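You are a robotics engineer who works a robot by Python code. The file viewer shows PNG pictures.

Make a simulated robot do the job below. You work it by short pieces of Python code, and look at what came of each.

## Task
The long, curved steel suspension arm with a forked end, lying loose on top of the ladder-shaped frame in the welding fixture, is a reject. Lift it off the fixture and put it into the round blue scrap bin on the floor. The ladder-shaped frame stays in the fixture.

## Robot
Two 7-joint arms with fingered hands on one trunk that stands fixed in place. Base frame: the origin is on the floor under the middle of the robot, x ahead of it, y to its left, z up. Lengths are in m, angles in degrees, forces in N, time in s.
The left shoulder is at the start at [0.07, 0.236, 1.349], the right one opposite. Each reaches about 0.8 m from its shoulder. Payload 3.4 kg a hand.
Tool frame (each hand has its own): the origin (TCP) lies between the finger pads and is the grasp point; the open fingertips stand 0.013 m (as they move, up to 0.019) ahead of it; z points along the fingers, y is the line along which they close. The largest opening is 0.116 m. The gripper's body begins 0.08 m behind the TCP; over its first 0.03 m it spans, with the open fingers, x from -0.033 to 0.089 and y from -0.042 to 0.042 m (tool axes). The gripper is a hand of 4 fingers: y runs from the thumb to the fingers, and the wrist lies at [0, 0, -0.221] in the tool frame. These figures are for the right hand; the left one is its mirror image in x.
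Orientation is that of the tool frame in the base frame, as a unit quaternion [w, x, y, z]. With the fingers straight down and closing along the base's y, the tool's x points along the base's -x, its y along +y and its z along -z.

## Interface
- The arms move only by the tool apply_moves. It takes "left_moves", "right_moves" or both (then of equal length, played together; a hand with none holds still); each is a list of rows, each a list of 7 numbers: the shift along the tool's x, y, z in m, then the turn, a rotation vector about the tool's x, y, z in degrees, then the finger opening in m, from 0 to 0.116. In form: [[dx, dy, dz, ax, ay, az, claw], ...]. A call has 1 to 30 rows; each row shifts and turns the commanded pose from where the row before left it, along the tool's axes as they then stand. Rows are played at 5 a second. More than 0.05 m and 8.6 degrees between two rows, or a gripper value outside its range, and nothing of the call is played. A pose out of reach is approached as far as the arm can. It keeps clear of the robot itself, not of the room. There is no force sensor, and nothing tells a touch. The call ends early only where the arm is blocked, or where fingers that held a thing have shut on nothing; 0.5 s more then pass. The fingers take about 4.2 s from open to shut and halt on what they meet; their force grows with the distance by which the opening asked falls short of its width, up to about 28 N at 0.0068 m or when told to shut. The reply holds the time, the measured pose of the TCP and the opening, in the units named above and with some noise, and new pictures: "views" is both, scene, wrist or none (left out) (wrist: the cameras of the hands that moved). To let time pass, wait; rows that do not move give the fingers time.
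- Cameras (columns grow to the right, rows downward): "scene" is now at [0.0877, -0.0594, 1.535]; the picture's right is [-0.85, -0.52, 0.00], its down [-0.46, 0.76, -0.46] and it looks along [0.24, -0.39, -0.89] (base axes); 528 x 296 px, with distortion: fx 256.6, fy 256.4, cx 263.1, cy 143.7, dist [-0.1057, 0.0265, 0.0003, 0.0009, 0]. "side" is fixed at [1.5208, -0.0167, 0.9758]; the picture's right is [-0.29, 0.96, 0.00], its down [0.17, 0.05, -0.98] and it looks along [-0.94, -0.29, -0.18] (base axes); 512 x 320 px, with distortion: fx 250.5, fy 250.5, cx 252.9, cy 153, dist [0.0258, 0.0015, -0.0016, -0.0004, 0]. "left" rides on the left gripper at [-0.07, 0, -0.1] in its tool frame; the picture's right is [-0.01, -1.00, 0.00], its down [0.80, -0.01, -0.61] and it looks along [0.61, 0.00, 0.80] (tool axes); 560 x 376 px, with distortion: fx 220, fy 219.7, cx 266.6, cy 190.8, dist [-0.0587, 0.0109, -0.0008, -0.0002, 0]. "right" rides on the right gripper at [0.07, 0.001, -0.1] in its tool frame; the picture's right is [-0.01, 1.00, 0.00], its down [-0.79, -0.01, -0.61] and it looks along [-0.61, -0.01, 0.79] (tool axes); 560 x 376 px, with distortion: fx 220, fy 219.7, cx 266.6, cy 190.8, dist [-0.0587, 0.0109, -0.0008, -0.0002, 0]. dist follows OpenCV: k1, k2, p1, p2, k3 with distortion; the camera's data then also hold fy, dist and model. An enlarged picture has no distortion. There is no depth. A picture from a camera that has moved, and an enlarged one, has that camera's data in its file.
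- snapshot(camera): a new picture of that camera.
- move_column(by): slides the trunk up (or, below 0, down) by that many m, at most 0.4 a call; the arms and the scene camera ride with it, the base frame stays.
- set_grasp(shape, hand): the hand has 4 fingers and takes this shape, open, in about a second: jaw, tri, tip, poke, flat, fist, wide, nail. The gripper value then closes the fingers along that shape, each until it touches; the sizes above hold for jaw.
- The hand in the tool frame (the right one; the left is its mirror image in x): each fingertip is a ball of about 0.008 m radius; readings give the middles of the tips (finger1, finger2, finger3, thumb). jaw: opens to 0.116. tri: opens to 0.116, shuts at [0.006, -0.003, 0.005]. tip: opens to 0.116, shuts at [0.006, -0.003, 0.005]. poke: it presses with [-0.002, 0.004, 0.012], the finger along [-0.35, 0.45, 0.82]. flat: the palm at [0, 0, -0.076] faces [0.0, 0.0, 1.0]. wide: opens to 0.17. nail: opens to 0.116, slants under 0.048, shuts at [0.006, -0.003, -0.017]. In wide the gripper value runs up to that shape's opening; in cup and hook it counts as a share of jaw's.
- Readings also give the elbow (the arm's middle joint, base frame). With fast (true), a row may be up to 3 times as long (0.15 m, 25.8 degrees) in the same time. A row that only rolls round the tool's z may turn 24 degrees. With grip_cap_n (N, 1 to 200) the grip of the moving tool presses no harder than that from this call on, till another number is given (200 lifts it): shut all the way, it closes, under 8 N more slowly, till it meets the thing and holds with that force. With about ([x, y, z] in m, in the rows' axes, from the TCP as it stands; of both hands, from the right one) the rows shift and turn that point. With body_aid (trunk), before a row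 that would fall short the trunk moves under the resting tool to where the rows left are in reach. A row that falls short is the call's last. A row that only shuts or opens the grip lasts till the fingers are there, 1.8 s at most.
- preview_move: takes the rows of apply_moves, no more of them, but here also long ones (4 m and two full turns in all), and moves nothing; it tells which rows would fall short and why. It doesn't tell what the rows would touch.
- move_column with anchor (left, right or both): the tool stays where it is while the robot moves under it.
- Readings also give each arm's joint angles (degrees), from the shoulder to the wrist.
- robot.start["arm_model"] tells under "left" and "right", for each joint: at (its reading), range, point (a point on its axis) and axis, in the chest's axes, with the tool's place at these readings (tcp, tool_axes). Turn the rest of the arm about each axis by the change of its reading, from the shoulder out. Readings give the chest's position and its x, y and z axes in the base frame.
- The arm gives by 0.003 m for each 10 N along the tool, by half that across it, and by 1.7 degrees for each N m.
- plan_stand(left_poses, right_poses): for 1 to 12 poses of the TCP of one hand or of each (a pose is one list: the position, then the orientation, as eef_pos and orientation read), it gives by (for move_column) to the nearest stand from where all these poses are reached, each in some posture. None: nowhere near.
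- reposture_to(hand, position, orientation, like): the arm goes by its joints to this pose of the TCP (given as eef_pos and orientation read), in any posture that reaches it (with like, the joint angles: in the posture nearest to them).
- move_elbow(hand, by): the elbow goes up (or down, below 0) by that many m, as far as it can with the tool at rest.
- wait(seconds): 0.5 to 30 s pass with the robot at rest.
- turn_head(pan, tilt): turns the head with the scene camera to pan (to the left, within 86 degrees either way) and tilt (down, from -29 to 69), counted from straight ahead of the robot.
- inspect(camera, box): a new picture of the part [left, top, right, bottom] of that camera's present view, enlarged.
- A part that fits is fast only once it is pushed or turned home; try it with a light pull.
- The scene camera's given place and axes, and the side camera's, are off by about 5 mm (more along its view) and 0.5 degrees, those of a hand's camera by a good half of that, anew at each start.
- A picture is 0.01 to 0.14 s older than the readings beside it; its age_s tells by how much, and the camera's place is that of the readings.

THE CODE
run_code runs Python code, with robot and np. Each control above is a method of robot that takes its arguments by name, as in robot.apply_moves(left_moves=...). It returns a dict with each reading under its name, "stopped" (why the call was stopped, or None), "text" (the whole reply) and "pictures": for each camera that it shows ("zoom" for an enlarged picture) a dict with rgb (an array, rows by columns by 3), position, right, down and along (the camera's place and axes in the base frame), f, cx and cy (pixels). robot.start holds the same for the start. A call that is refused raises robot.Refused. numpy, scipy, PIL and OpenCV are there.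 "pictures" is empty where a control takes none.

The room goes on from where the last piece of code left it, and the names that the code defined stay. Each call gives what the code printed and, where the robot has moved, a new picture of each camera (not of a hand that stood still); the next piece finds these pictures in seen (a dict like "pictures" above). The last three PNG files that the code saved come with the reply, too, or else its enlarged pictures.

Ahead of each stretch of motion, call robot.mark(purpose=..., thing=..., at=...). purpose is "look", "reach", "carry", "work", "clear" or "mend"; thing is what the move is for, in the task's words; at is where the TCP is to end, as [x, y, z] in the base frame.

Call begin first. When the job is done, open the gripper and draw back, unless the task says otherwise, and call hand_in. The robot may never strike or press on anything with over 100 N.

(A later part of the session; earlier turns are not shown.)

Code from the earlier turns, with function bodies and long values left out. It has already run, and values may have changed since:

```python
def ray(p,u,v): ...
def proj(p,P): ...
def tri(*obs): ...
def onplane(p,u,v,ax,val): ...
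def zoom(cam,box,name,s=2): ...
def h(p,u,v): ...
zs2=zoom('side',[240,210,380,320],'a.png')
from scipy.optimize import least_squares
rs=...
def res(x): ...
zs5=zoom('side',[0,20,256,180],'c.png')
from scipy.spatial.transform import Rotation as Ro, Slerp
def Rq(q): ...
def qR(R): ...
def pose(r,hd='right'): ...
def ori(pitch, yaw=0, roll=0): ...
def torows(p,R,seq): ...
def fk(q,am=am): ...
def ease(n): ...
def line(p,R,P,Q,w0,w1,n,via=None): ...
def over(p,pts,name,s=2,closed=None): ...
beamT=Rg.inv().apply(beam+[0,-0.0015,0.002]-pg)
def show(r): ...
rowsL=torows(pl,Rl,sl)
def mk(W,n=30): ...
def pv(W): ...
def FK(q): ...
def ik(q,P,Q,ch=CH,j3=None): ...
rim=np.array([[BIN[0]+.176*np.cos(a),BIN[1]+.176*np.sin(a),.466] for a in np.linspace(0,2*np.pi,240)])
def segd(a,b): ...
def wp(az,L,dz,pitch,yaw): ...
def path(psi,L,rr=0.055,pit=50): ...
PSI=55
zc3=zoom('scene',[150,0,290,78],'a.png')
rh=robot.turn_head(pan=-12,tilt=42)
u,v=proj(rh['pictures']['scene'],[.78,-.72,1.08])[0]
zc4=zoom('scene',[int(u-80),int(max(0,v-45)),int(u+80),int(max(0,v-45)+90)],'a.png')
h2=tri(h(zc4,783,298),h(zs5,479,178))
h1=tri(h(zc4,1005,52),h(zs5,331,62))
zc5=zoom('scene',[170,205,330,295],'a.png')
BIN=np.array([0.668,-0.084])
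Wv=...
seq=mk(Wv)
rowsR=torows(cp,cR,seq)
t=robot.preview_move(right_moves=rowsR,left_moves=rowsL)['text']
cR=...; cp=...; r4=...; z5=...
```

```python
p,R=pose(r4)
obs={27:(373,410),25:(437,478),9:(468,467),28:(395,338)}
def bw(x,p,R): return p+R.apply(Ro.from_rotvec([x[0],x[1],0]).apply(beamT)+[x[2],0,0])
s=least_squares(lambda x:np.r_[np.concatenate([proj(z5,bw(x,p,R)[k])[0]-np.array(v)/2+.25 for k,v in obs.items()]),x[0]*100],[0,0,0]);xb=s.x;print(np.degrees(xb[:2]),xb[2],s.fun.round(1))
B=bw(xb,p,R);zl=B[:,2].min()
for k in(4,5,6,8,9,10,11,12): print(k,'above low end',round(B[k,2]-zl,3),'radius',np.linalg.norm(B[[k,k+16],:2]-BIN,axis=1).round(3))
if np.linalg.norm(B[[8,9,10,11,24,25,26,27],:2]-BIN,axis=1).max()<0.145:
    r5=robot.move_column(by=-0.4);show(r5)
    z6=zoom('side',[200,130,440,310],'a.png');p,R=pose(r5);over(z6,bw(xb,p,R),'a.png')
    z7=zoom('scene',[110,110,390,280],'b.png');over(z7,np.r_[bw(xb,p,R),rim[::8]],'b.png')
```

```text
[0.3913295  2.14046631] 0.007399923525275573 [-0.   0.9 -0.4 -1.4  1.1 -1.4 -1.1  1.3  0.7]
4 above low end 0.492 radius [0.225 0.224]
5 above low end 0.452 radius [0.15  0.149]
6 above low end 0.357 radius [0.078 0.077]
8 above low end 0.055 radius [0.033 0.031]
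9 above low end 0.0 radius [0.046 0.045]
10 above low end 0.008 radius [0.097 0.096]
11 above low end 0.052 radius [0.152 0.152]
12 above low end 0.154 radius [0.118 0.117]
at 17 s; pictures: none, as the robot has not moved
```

```python
Uu=np.array([np.cos(np.radians(PSI)),np.sin(np.radians(PSI)),0])
nP=cp+[0.006,0.002,-0.002];nQ=ori(54,PSI)
rows=torows(cp,cR,line(cp,cR,nP,nQ,0,0,3))
t=robot.preview_move(right_moves=rows)['text'];print(t)
if t.startswith('every row'):
    r5=robot.apply_moves(right_moves=rows);cp,cR=nP,nQ
    p,R=pose(r5);B=bw(xb,p,R);m=np.linalg.norm(B[[8,9,10,11,24,25,26,27],:2]-BIN,axis=1).max();print(m,r5['stopped'])
    if m<0.14:
        r5=robot.move_column(by=-0.4);show(r5)
        z6=zoom('side',[200,130,440,310],'a.png');p,R=pose(r5);over(z6,bw(xb,p,R),'a.png')
        z7=zoom('scene',[100,100,400,280],'b.png');over(z7,np.r_[bw(xb,p,R),rim[::8]],'b.png')
```

```text
every row is in reach
right fingertips at the last pose, as now bent (base frame): [[0.666, -0.017, 0.982], [0.68, -0.001, 1.013], [0.738, -0.041, 1.013], [0.727, -0.061, 0.982]]
0.12545740096063826 None
t: 23.7
right_eef_pos: [0.7031, -0.0308, 0.5988]
right_orientation: [0.402, -0.414, 0.79, 0.209]
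right_width: 0.0565
right_shape: jaw
right_fingertips: [[0.0191, 0.0391, 0.0055], [-0.02, 0.0368, 0.0037], [-0.0188, -0.0339, 0.003], [0.0196, -0.0356, 0.004]]
right_joint angles: [78.0, -20.0, 126.3, 32.9, 126.5, 52.2, -14.3]
right_elbow: [0.3274, -0.1643, 0.8761]
trunk travel left (down, up): [-0.455, 0.485]
chest position: [0.007, 0.001, 0.949]
chest axes: [[1.0, 0.0, -0.0082], [0.0, 1.0, -0.0009], [0.0082, 0.0009, 1.0]]
head pan, tilt: [-11.9, 42.0] None
at 24 s; pictures: scene, right, left, side, a.png, b.png
```

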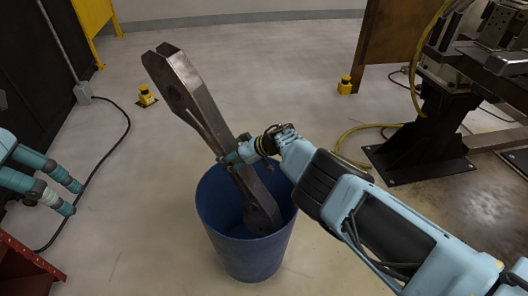

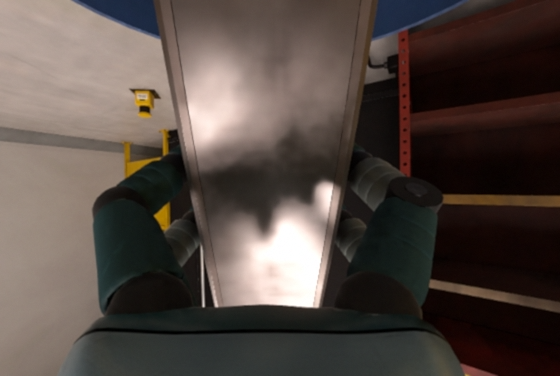

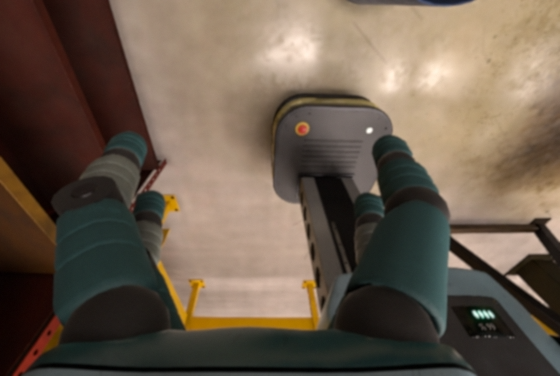

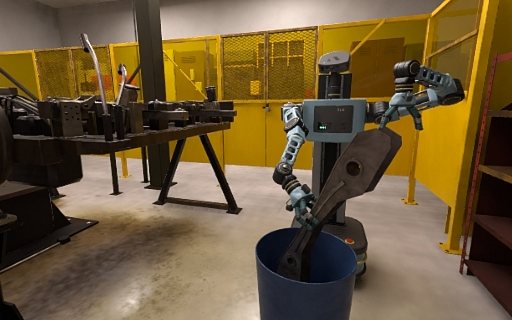

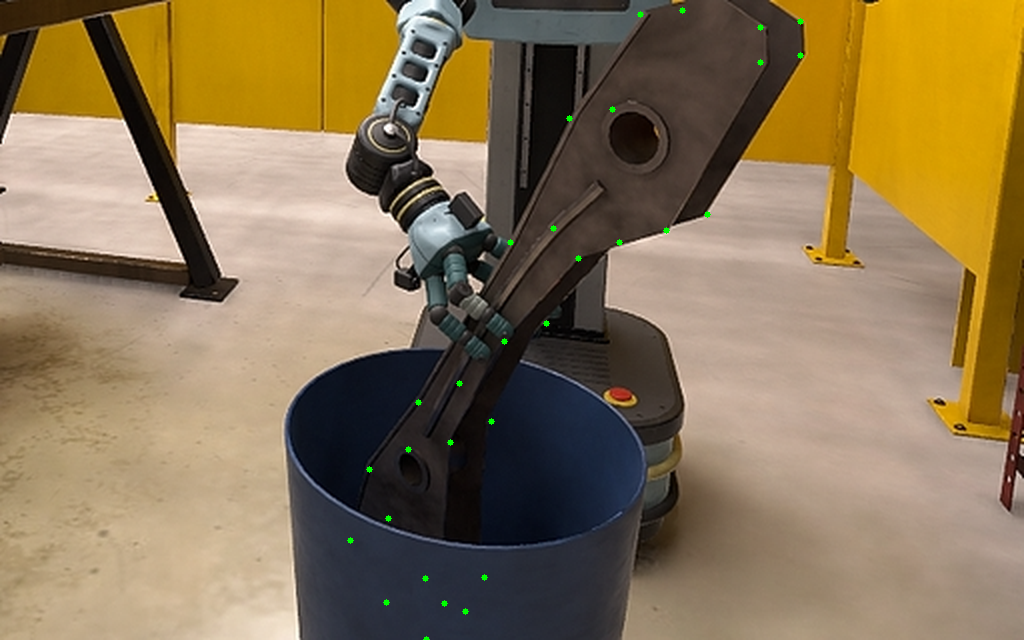

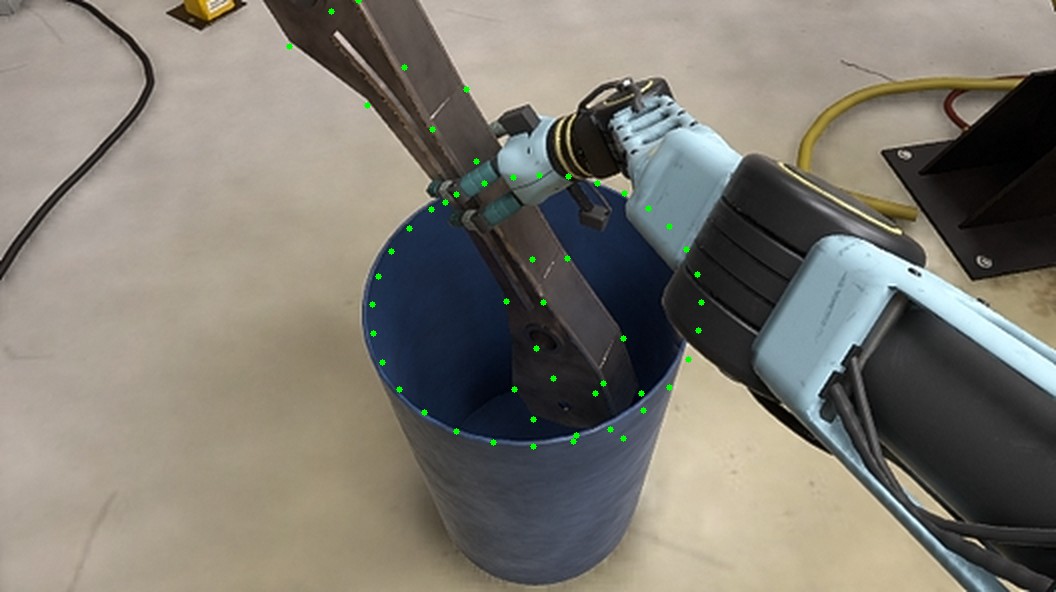

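```python
z8=zoom('right',[60,0,200,94],'a.png');z9=zoom('right',[350,0,490,94],'b.png')
def edge(z,cols):
    a=z['rgb'].astype(float);m=(a[...,2]-a[...,0])>8;o=[]
    for c in cols:
        k=np.where(m[:200,c])[0]
        if len(k)>5:o.append((c,k.max()+.5))
    return o
e8=edge(z8,range(140,390,40));e9=edge(z9,range(110,400,40));print(e8,e9)
r7=[(362,310),(371,265),(395,228),(425,203),(366,345),(390,388),(430,420),(480,439),(530,443),(580,436),(630,413),(665,383),(683,348)]
D=[(zs2,u/2-.25,v/2-.25) for u,v in rs]+[(z7,u/2-.25,v/2-.25) for u,v in r7]+[(z8,*a) for a in e8]+[(z9,*a) for a in e9]
def res(x):
    o=[]
    for ob in D:
        oo,d=ray(*ob);P=oo+d*(x[2]-oo[2])/d[2];o.append(np.hypot(P[0]-x[0],P[1]-x[1])-x[3])
    return o
s=least_squares(res,[.67,-.08,.466,.177]);print(s.x,s.fun.round(3))
BIN=s.x[:2];ZR=s.x[2];rim=np.array([[BIN[0]+s.x[3]*np.cos(a),BIN[1]+s.x[3]*np.sin(a),ZR] for a in np.linspace(0,2*np.pi,240)])
p,R=pose(r5);B=bw(xb,p,R);zl=B[:,2].min();dv=-(zl-0.008)*np.array([.0082,.0009,1]);print(zl)
for k in(4,5,6,9,10,11): print(k,round(B[k,2]+dv[2],3),np.linalg.norm((B+dv)[[k,k+16],:2]-BIN,axis=1).round(3))
wr=p-R.apply([0,0,.221])+dv;print(wr,segd(np.array(r5['right_elbow'])+dv,wr),segd(wr,p+dv))
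```

```text
[(140, np.float64(50.5)), (180, np.float64(70.5)), (220, np.float64(90.5)), (260, np.float64(109.5)), (300, np.float64(127.5)), (340, np.float64(143.5)), (380, np.float64(159.5))] [(110, np.float64(170.5)), (150, np.float64(156.5)), (190, np.float64(139.5)), (230, np.float64(123.5)), (270, np.float64(106.5)), (310, np.float64(87.5)), (350, np.float64(67.5)), (390, np.float64(47.5))]
[ 0.66515391 -0.07987664  0.46515775  0.17603779] [ 0.004  0.003  0.003  0.004  0.005  0.001  0.001 -0.    -0.003 -0.
 -0.    -0.     0.003  0.003  0.003  0.007  0.009  0.009  0.002 -0.
 -0.002 -0.003 -0.004 -0.003 -0.003 -0.001 -0.004 -0.004 -0.004 -0.004
 -0.004 -0.004 -0.004 -0.004 -0.001 -0.001 -0.001 -0.001 -0.    -0.
 -0.    -0.   ]
0.23751464916631815
4 0.516 [0.216 0.216]
5 0.472 [0.144 0.144]
6 0.372 [0.078 0.079]
9 0.008 [0.028 0.036]
10 0.012 [0.071 0.074]
11 0.052 [0.129 0.131]
[ 0.59917181 -0.177432    0.49962019] 0.06460850651786756 0.06770753445638976
at 24 s; pictures: a.png, b.png
```

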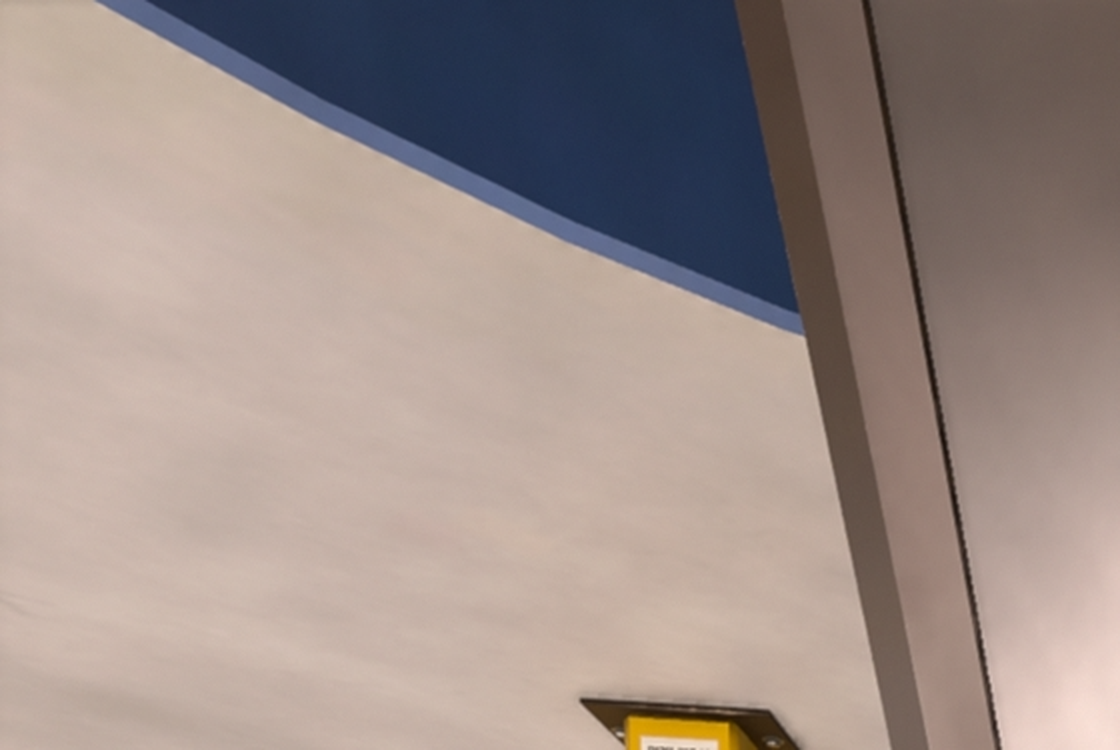

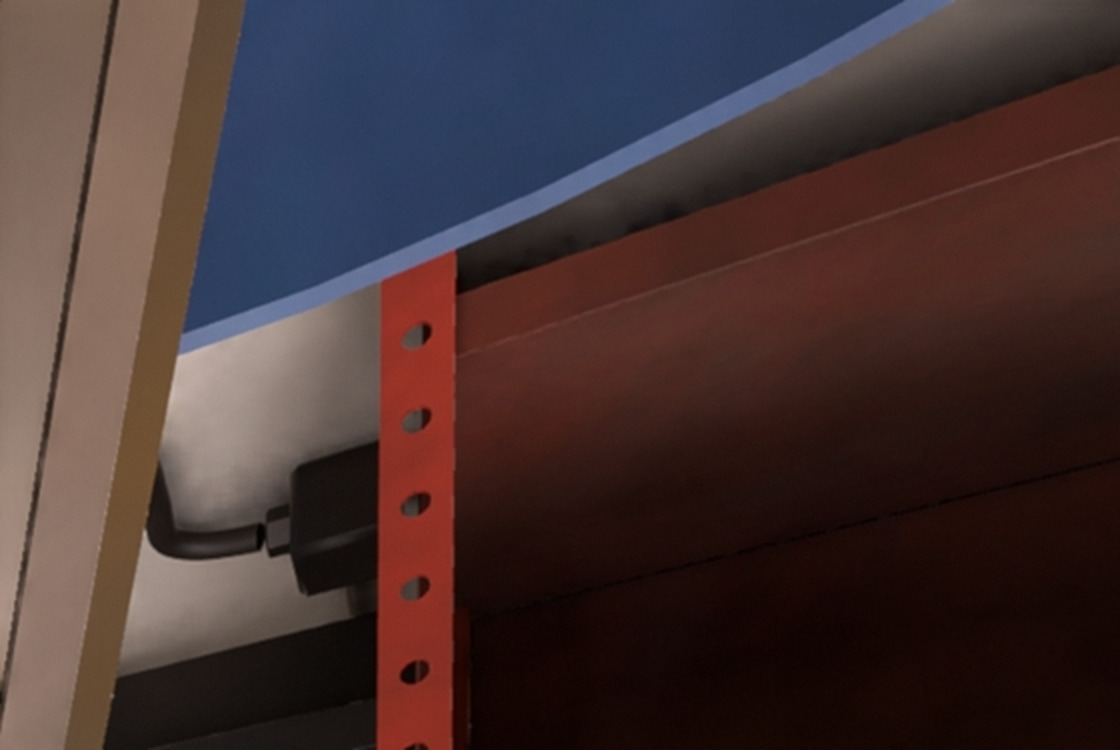

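```python
nP=cp+[0.003,0.016,0.0];nQ=ori(53,PSI+1)
rows=torows(cp,cR,line(cp,cR,nP,nQ,0,0,3))
t=robot.preview_move(right_moves=rows)['text'];print(t)
if t.startswith('every row'):
    r6=robot.apply_moves(right_moves=rows);cp,cR=nP,nQ
    p,R=pose(r6);B=bw(xb,p,R);zl=B[:,2].min();dv=-(zl-0.011)*np.array([.0082,.0009,1])
    rr=np.linalg.norm((B+dv)[:,:2]-BIN,axis=1);print(zl,rr[[5,21,11,27]],r6['chest axes'])
    if rr[[5,21]].max()<0.169 and rr[[11,27]].max()<0.14:
        r6=robot.move_column(by=float(dv[2]));show(r6)
        p,R=pose(r6);print(bw(xb,p,R)[:,2].min())
        z6=zoom('side',[230,170,440,310],'a.png');over(z6,bw(xb,p,R),'a.png')
        z7=zoom('scene',[120,50,400,230],'b.png')
```

```text
every row is in reach
right fingertips at the last pose, as now bent (base frame): [[0.668, -0.002, 0.582], [0.682, 0.015, 0.613], [0.741, -0.024, 0.613], [0.73, -0.045, 0.582]]
0.23885989798733231 [0.15921244 0.15764005 0.12281171 0.12099837] [[1.0, 0.0, -0.0082], [0.0, 1.0, -0.001], [0.0082, 0.001, 1.0]]
t: 28.4
right_eef_pos: [0.7042, -0.017, 0.3709]
right_orientation: [0.393, -0.422, 0.789, 0.211]
right_width: 0.0565
right_shape: jaw
right_fingertips: [[0.0191, 0.0391, 0.0055], [-0.02, 0.0368, 0.0037], [-0.0188, -0.0339, 0.003], [0.0196, -0.0356, 0.004]]
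right_joint angles: [76.0, -18.0, 125.2, 24.7, 122.1, 49.7, -8.0]
right_elbow: [0.325, -0.1759, 0.6379]
trunk travel left (down, up): [-0.227, 0.713]
chest position: [0.0047, 0.0012, 0.7184]
chest axes: [[1.0, 0.0, -0.008], [0.0, 1.0, -0.001], [0.008, 0.001, 1.0]]
head pan, tilt: [-11.9, 42.0] None
0.010795992721412795
at 28 s; pictures: scene, right, left, side, a.png, b.png
```

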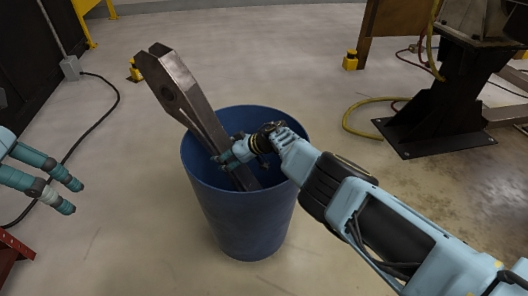

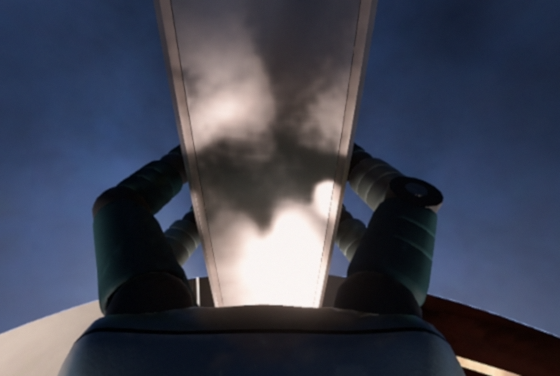

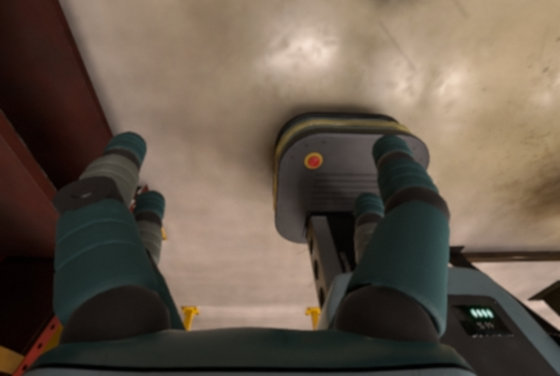

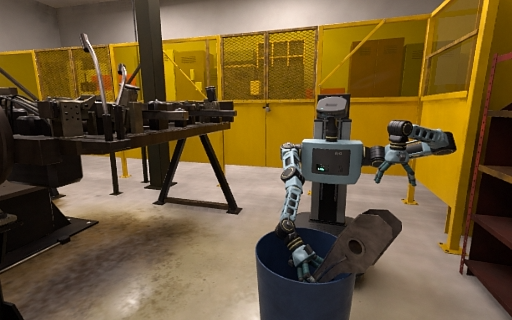

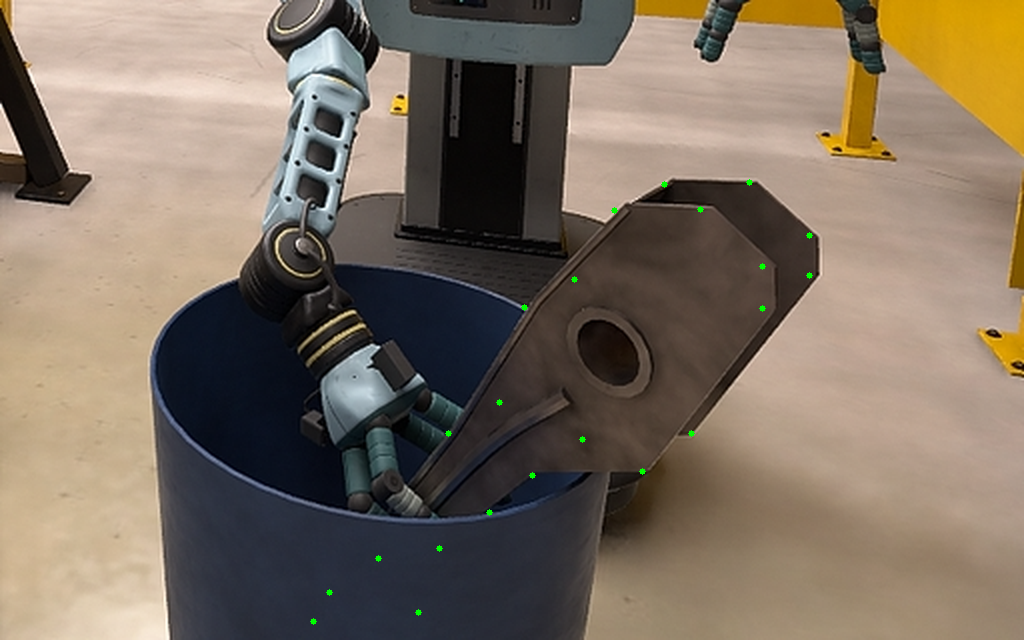

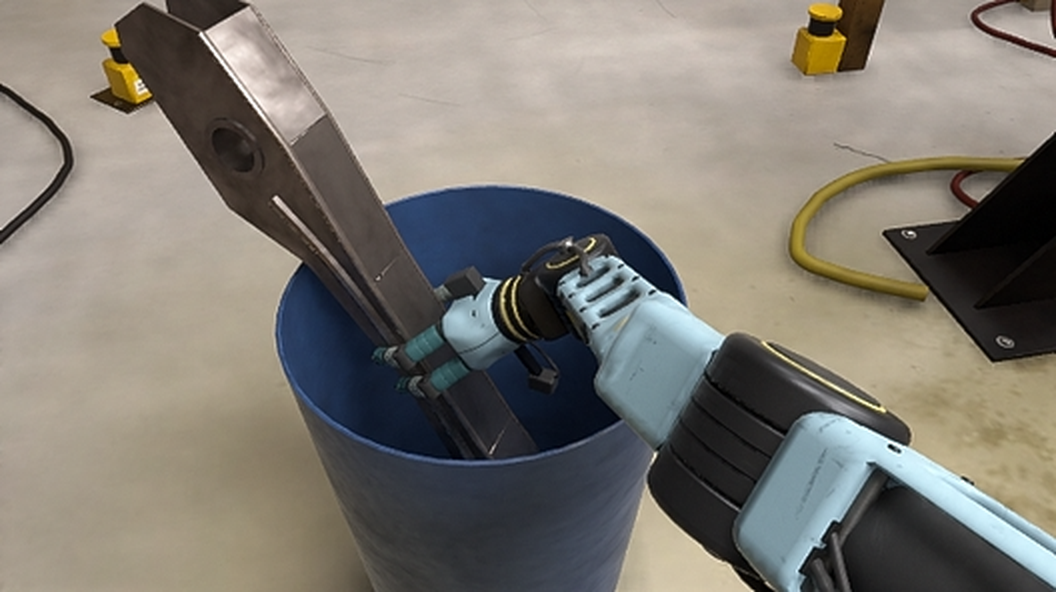

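```python
r7=robot.move_column(by=-0.011);show(r7)
p,R=pose(r7);print(bw(xb,p,R)[:,2].min())
z6=zoom('side',[230,170,440,310],'a.png');over(z6,bw(xb,p,R),'a.png')
```

```text
t: 29.3
right_eef_pos: [0.7038, -0.0151, 0.3699]
right_orientation: [0.396, -0.422, 0.788, 0.212]
right_width: 0.0564
right_shape: jaw
right_fingertips: [[0.0175, 0.039, 0.0047], [-0.02, 0.0368, 0.0037], [-0.0188, -0.0339, 0.003], [0.0196, -0.0356, 0.004]]
right_joint angles: [76.6, -18.6, 124.4, 25.4, 122.8, 50.3, -7.7]
right_elbow: [0.3291, -0.172, 0.6314]
trunk travel left (down, up): [-0.215, 0.725]
chest position: [0.0032, 0.0014, 0.7087]
chest axes: [[1.0, 0.0004, -0.0044], [-0.0004, 1.0, -0.0014], [0.0044, 0.0014, 1.0]]
head pan, tilt: [-11.9, 42.0] None
0.009295820842383118
at 29 s; pictures: scene, left, side, a.png
```

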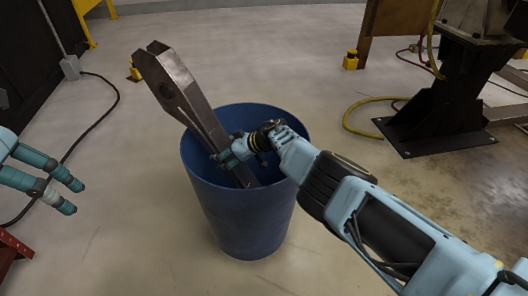

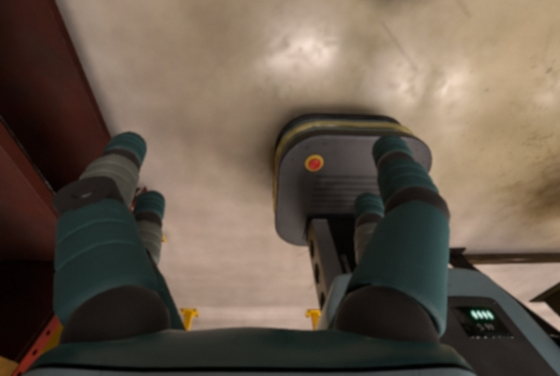

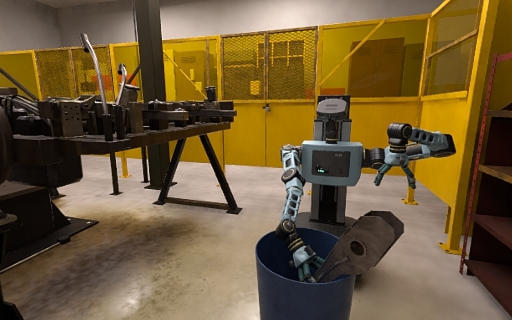

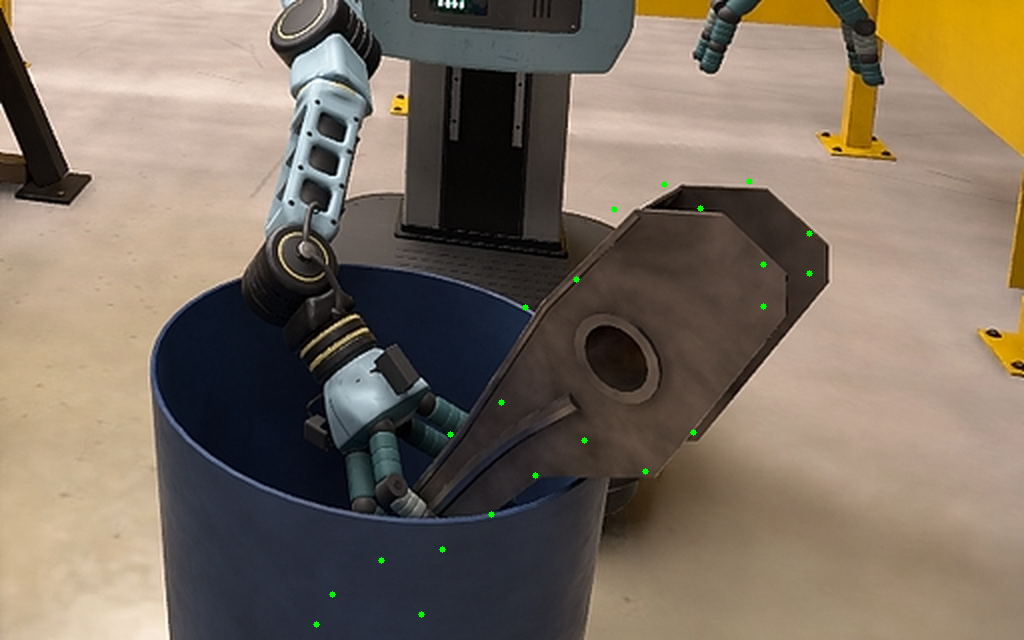

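```python
robot.mark(purpose='clear',thing='suspension arm',at=[0.705,-0.016,0.77])
r8=robot.apply_moves(right_moves=[[0,0,0,0,0,0,0.108]]);show(r8)
z6=zoom('side',[230,170,440,310],'a.png')
z7=zoom('scene',[120,50,400,230],'b.png')
```

```text
t: 31.3
right_eef_pos: [0.7041, -0.0157, 0.3624]
right_orientation: [0.395, -0.423, 0.788, 0.211]
right_width: 0.1072
right_shape: jaw
right_fingertips: [[0.0189, 0.062, 0.0051], [-0.0197, 0.062, 0.005], [-0.0192, -0.0619, 0.0055], [0.0188, -0.062, 0.0046]]
right_joint angles: [73.0, -14.2, 122.9, 16.0, 120.6, 48.0, -3.4]
right_elbow: [0.3251, -0.1939, 0.6135]
right joints allow a turn about the tool's z of: [170.0, -170.0]
trunk travel left (down, up): [-0.215, 0.725]
chest position: [0.003, 0.0005, 0.7085]
chest axes: [[1.0, 0.0001, -0.0029], [-0.0001, 1.0, -0.001], [0.0029, 0.001, 1.0]]
head pan, tilt: [-11.9, 42.0] None
at 31 s; pictures: scene, right, side, a.png, b.png
```

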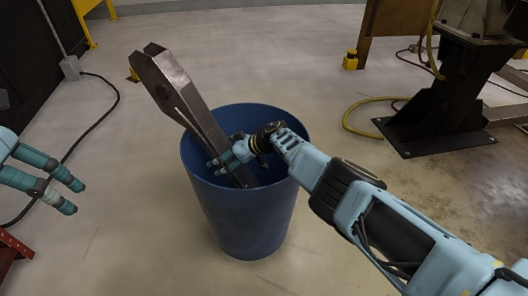

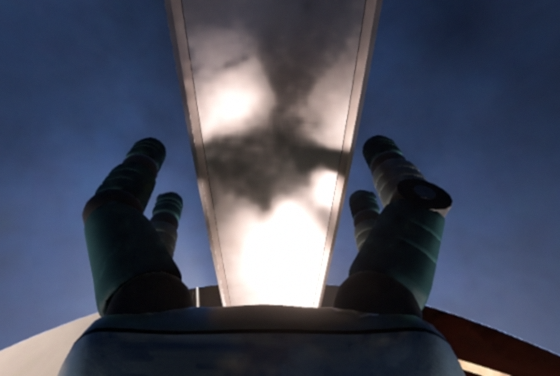

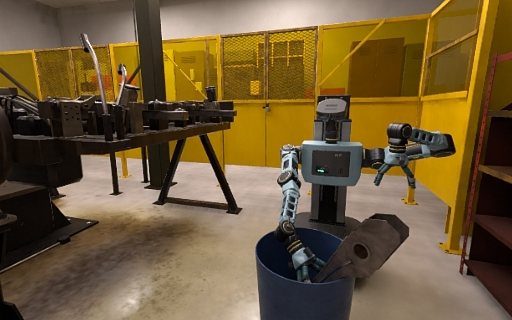

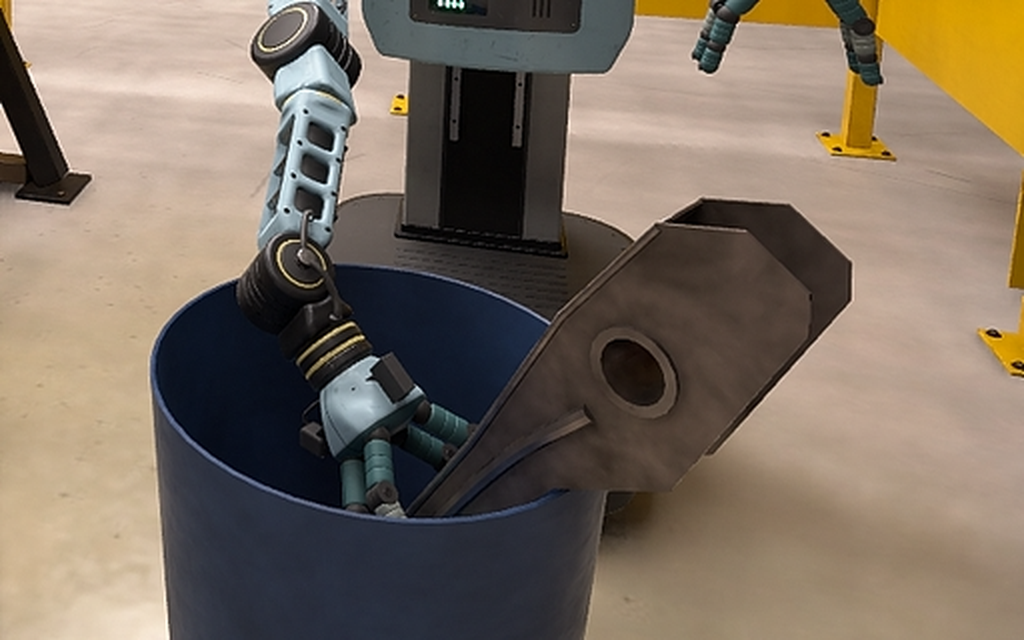

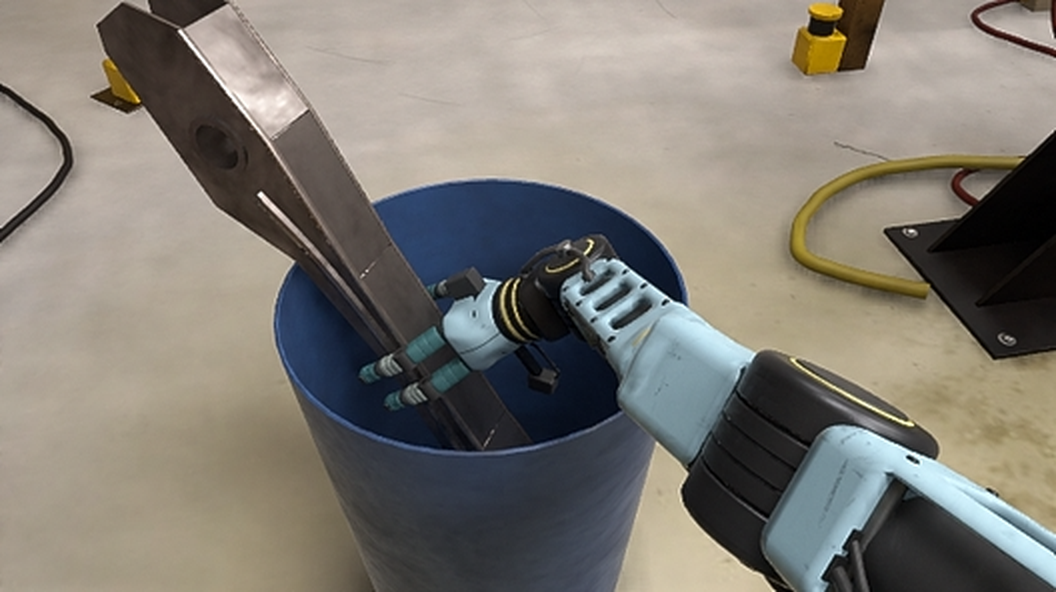

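```python
robot.mark(purpose='clear',thing='suspension arm',at=[0.705,-0.016,0.762])
r9=robot.move_column(by=0.4);show(r9)
za=zoom('side',[200,120,456,320],'a.png')
zb=zoom('side',[130,70,242,140],'b.png')
```

```text
t: 37.0
right_eef_pos: [0.7046, -0.015, 0.7605]
right_orientation: [0.395, -0.422, 0.789, 0.211]
right_width: 0.1072
right_shape: jaw
right_fingertips: [[0.0189, 0.062, 0.0051], [-0.0197, 0.062, 0.005], [-0.0192, -0.0619, 0.0055], [0.0188, -0.062, 0.0046]]
right_joint angles: [73.2, -14.9, 122.5, 17.2, 121.5, 48.3, -4.1]
right_elbow: [0.3225, -0.187, 1.0128]
trunk travel left (down, up): [-0.615, 0.325]
chest position: [0.0045, 0.0014, 1.1074]
chest axes: [[1.0, 0.0, -0.003], [0.0, 1.0, -0.0012], [0.003, 0.0012, 1.0]]
head pan, tilt: [-11.9, 42.0] None
at 37 s; pictures: scene, right, left, side, a.png, b.png
```

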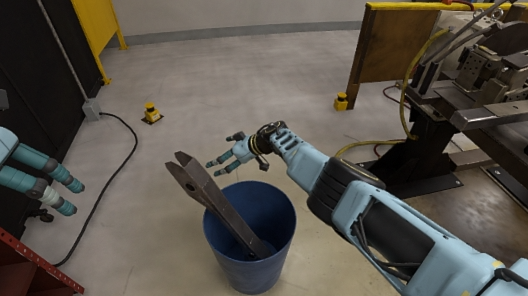

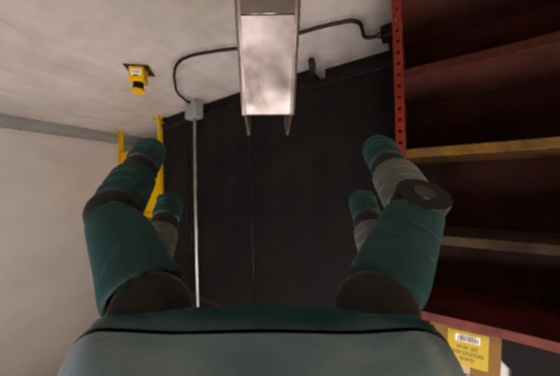

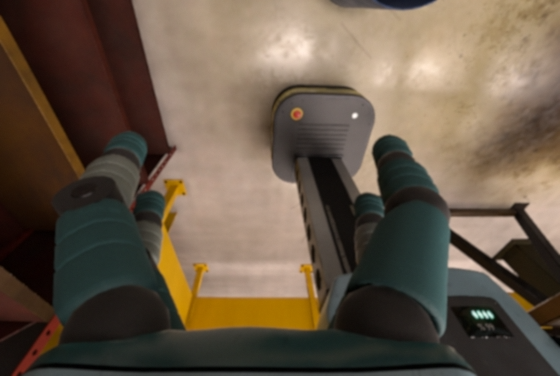

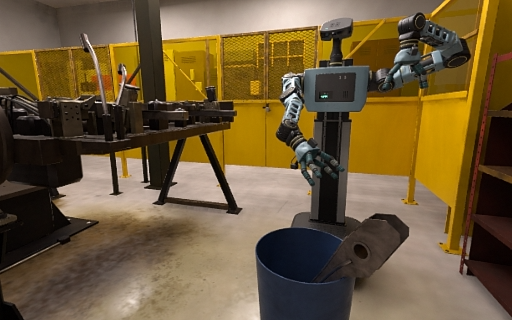

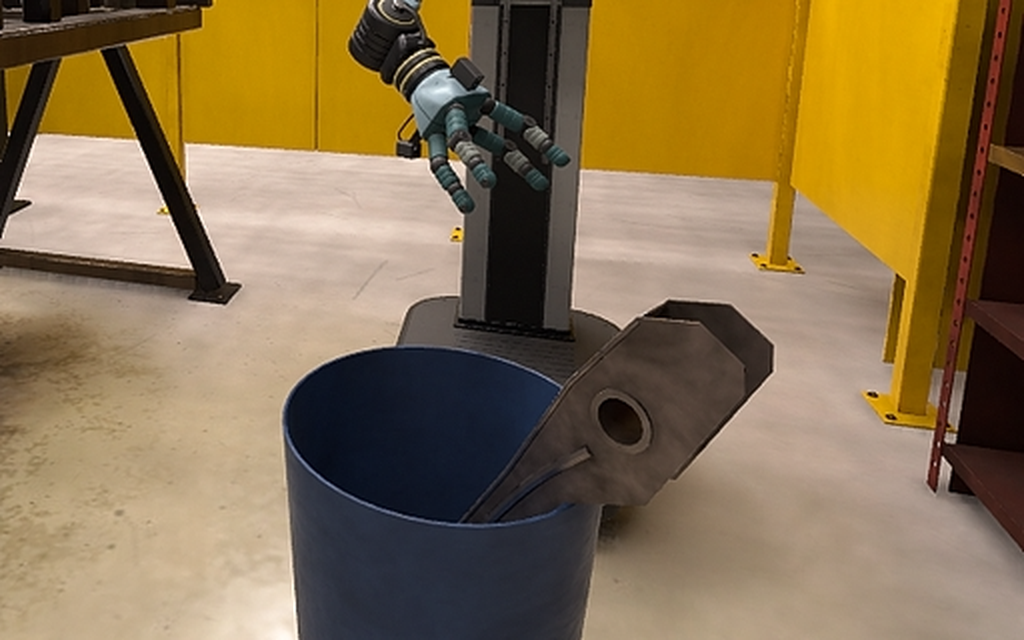

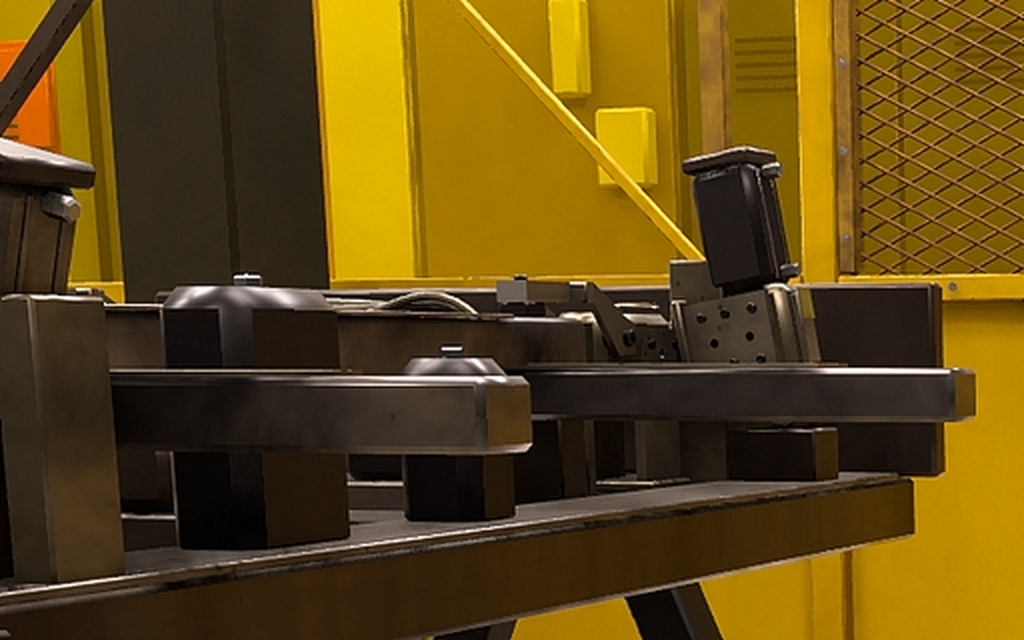

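Request:
hand_in()

```text
Handed in.
```

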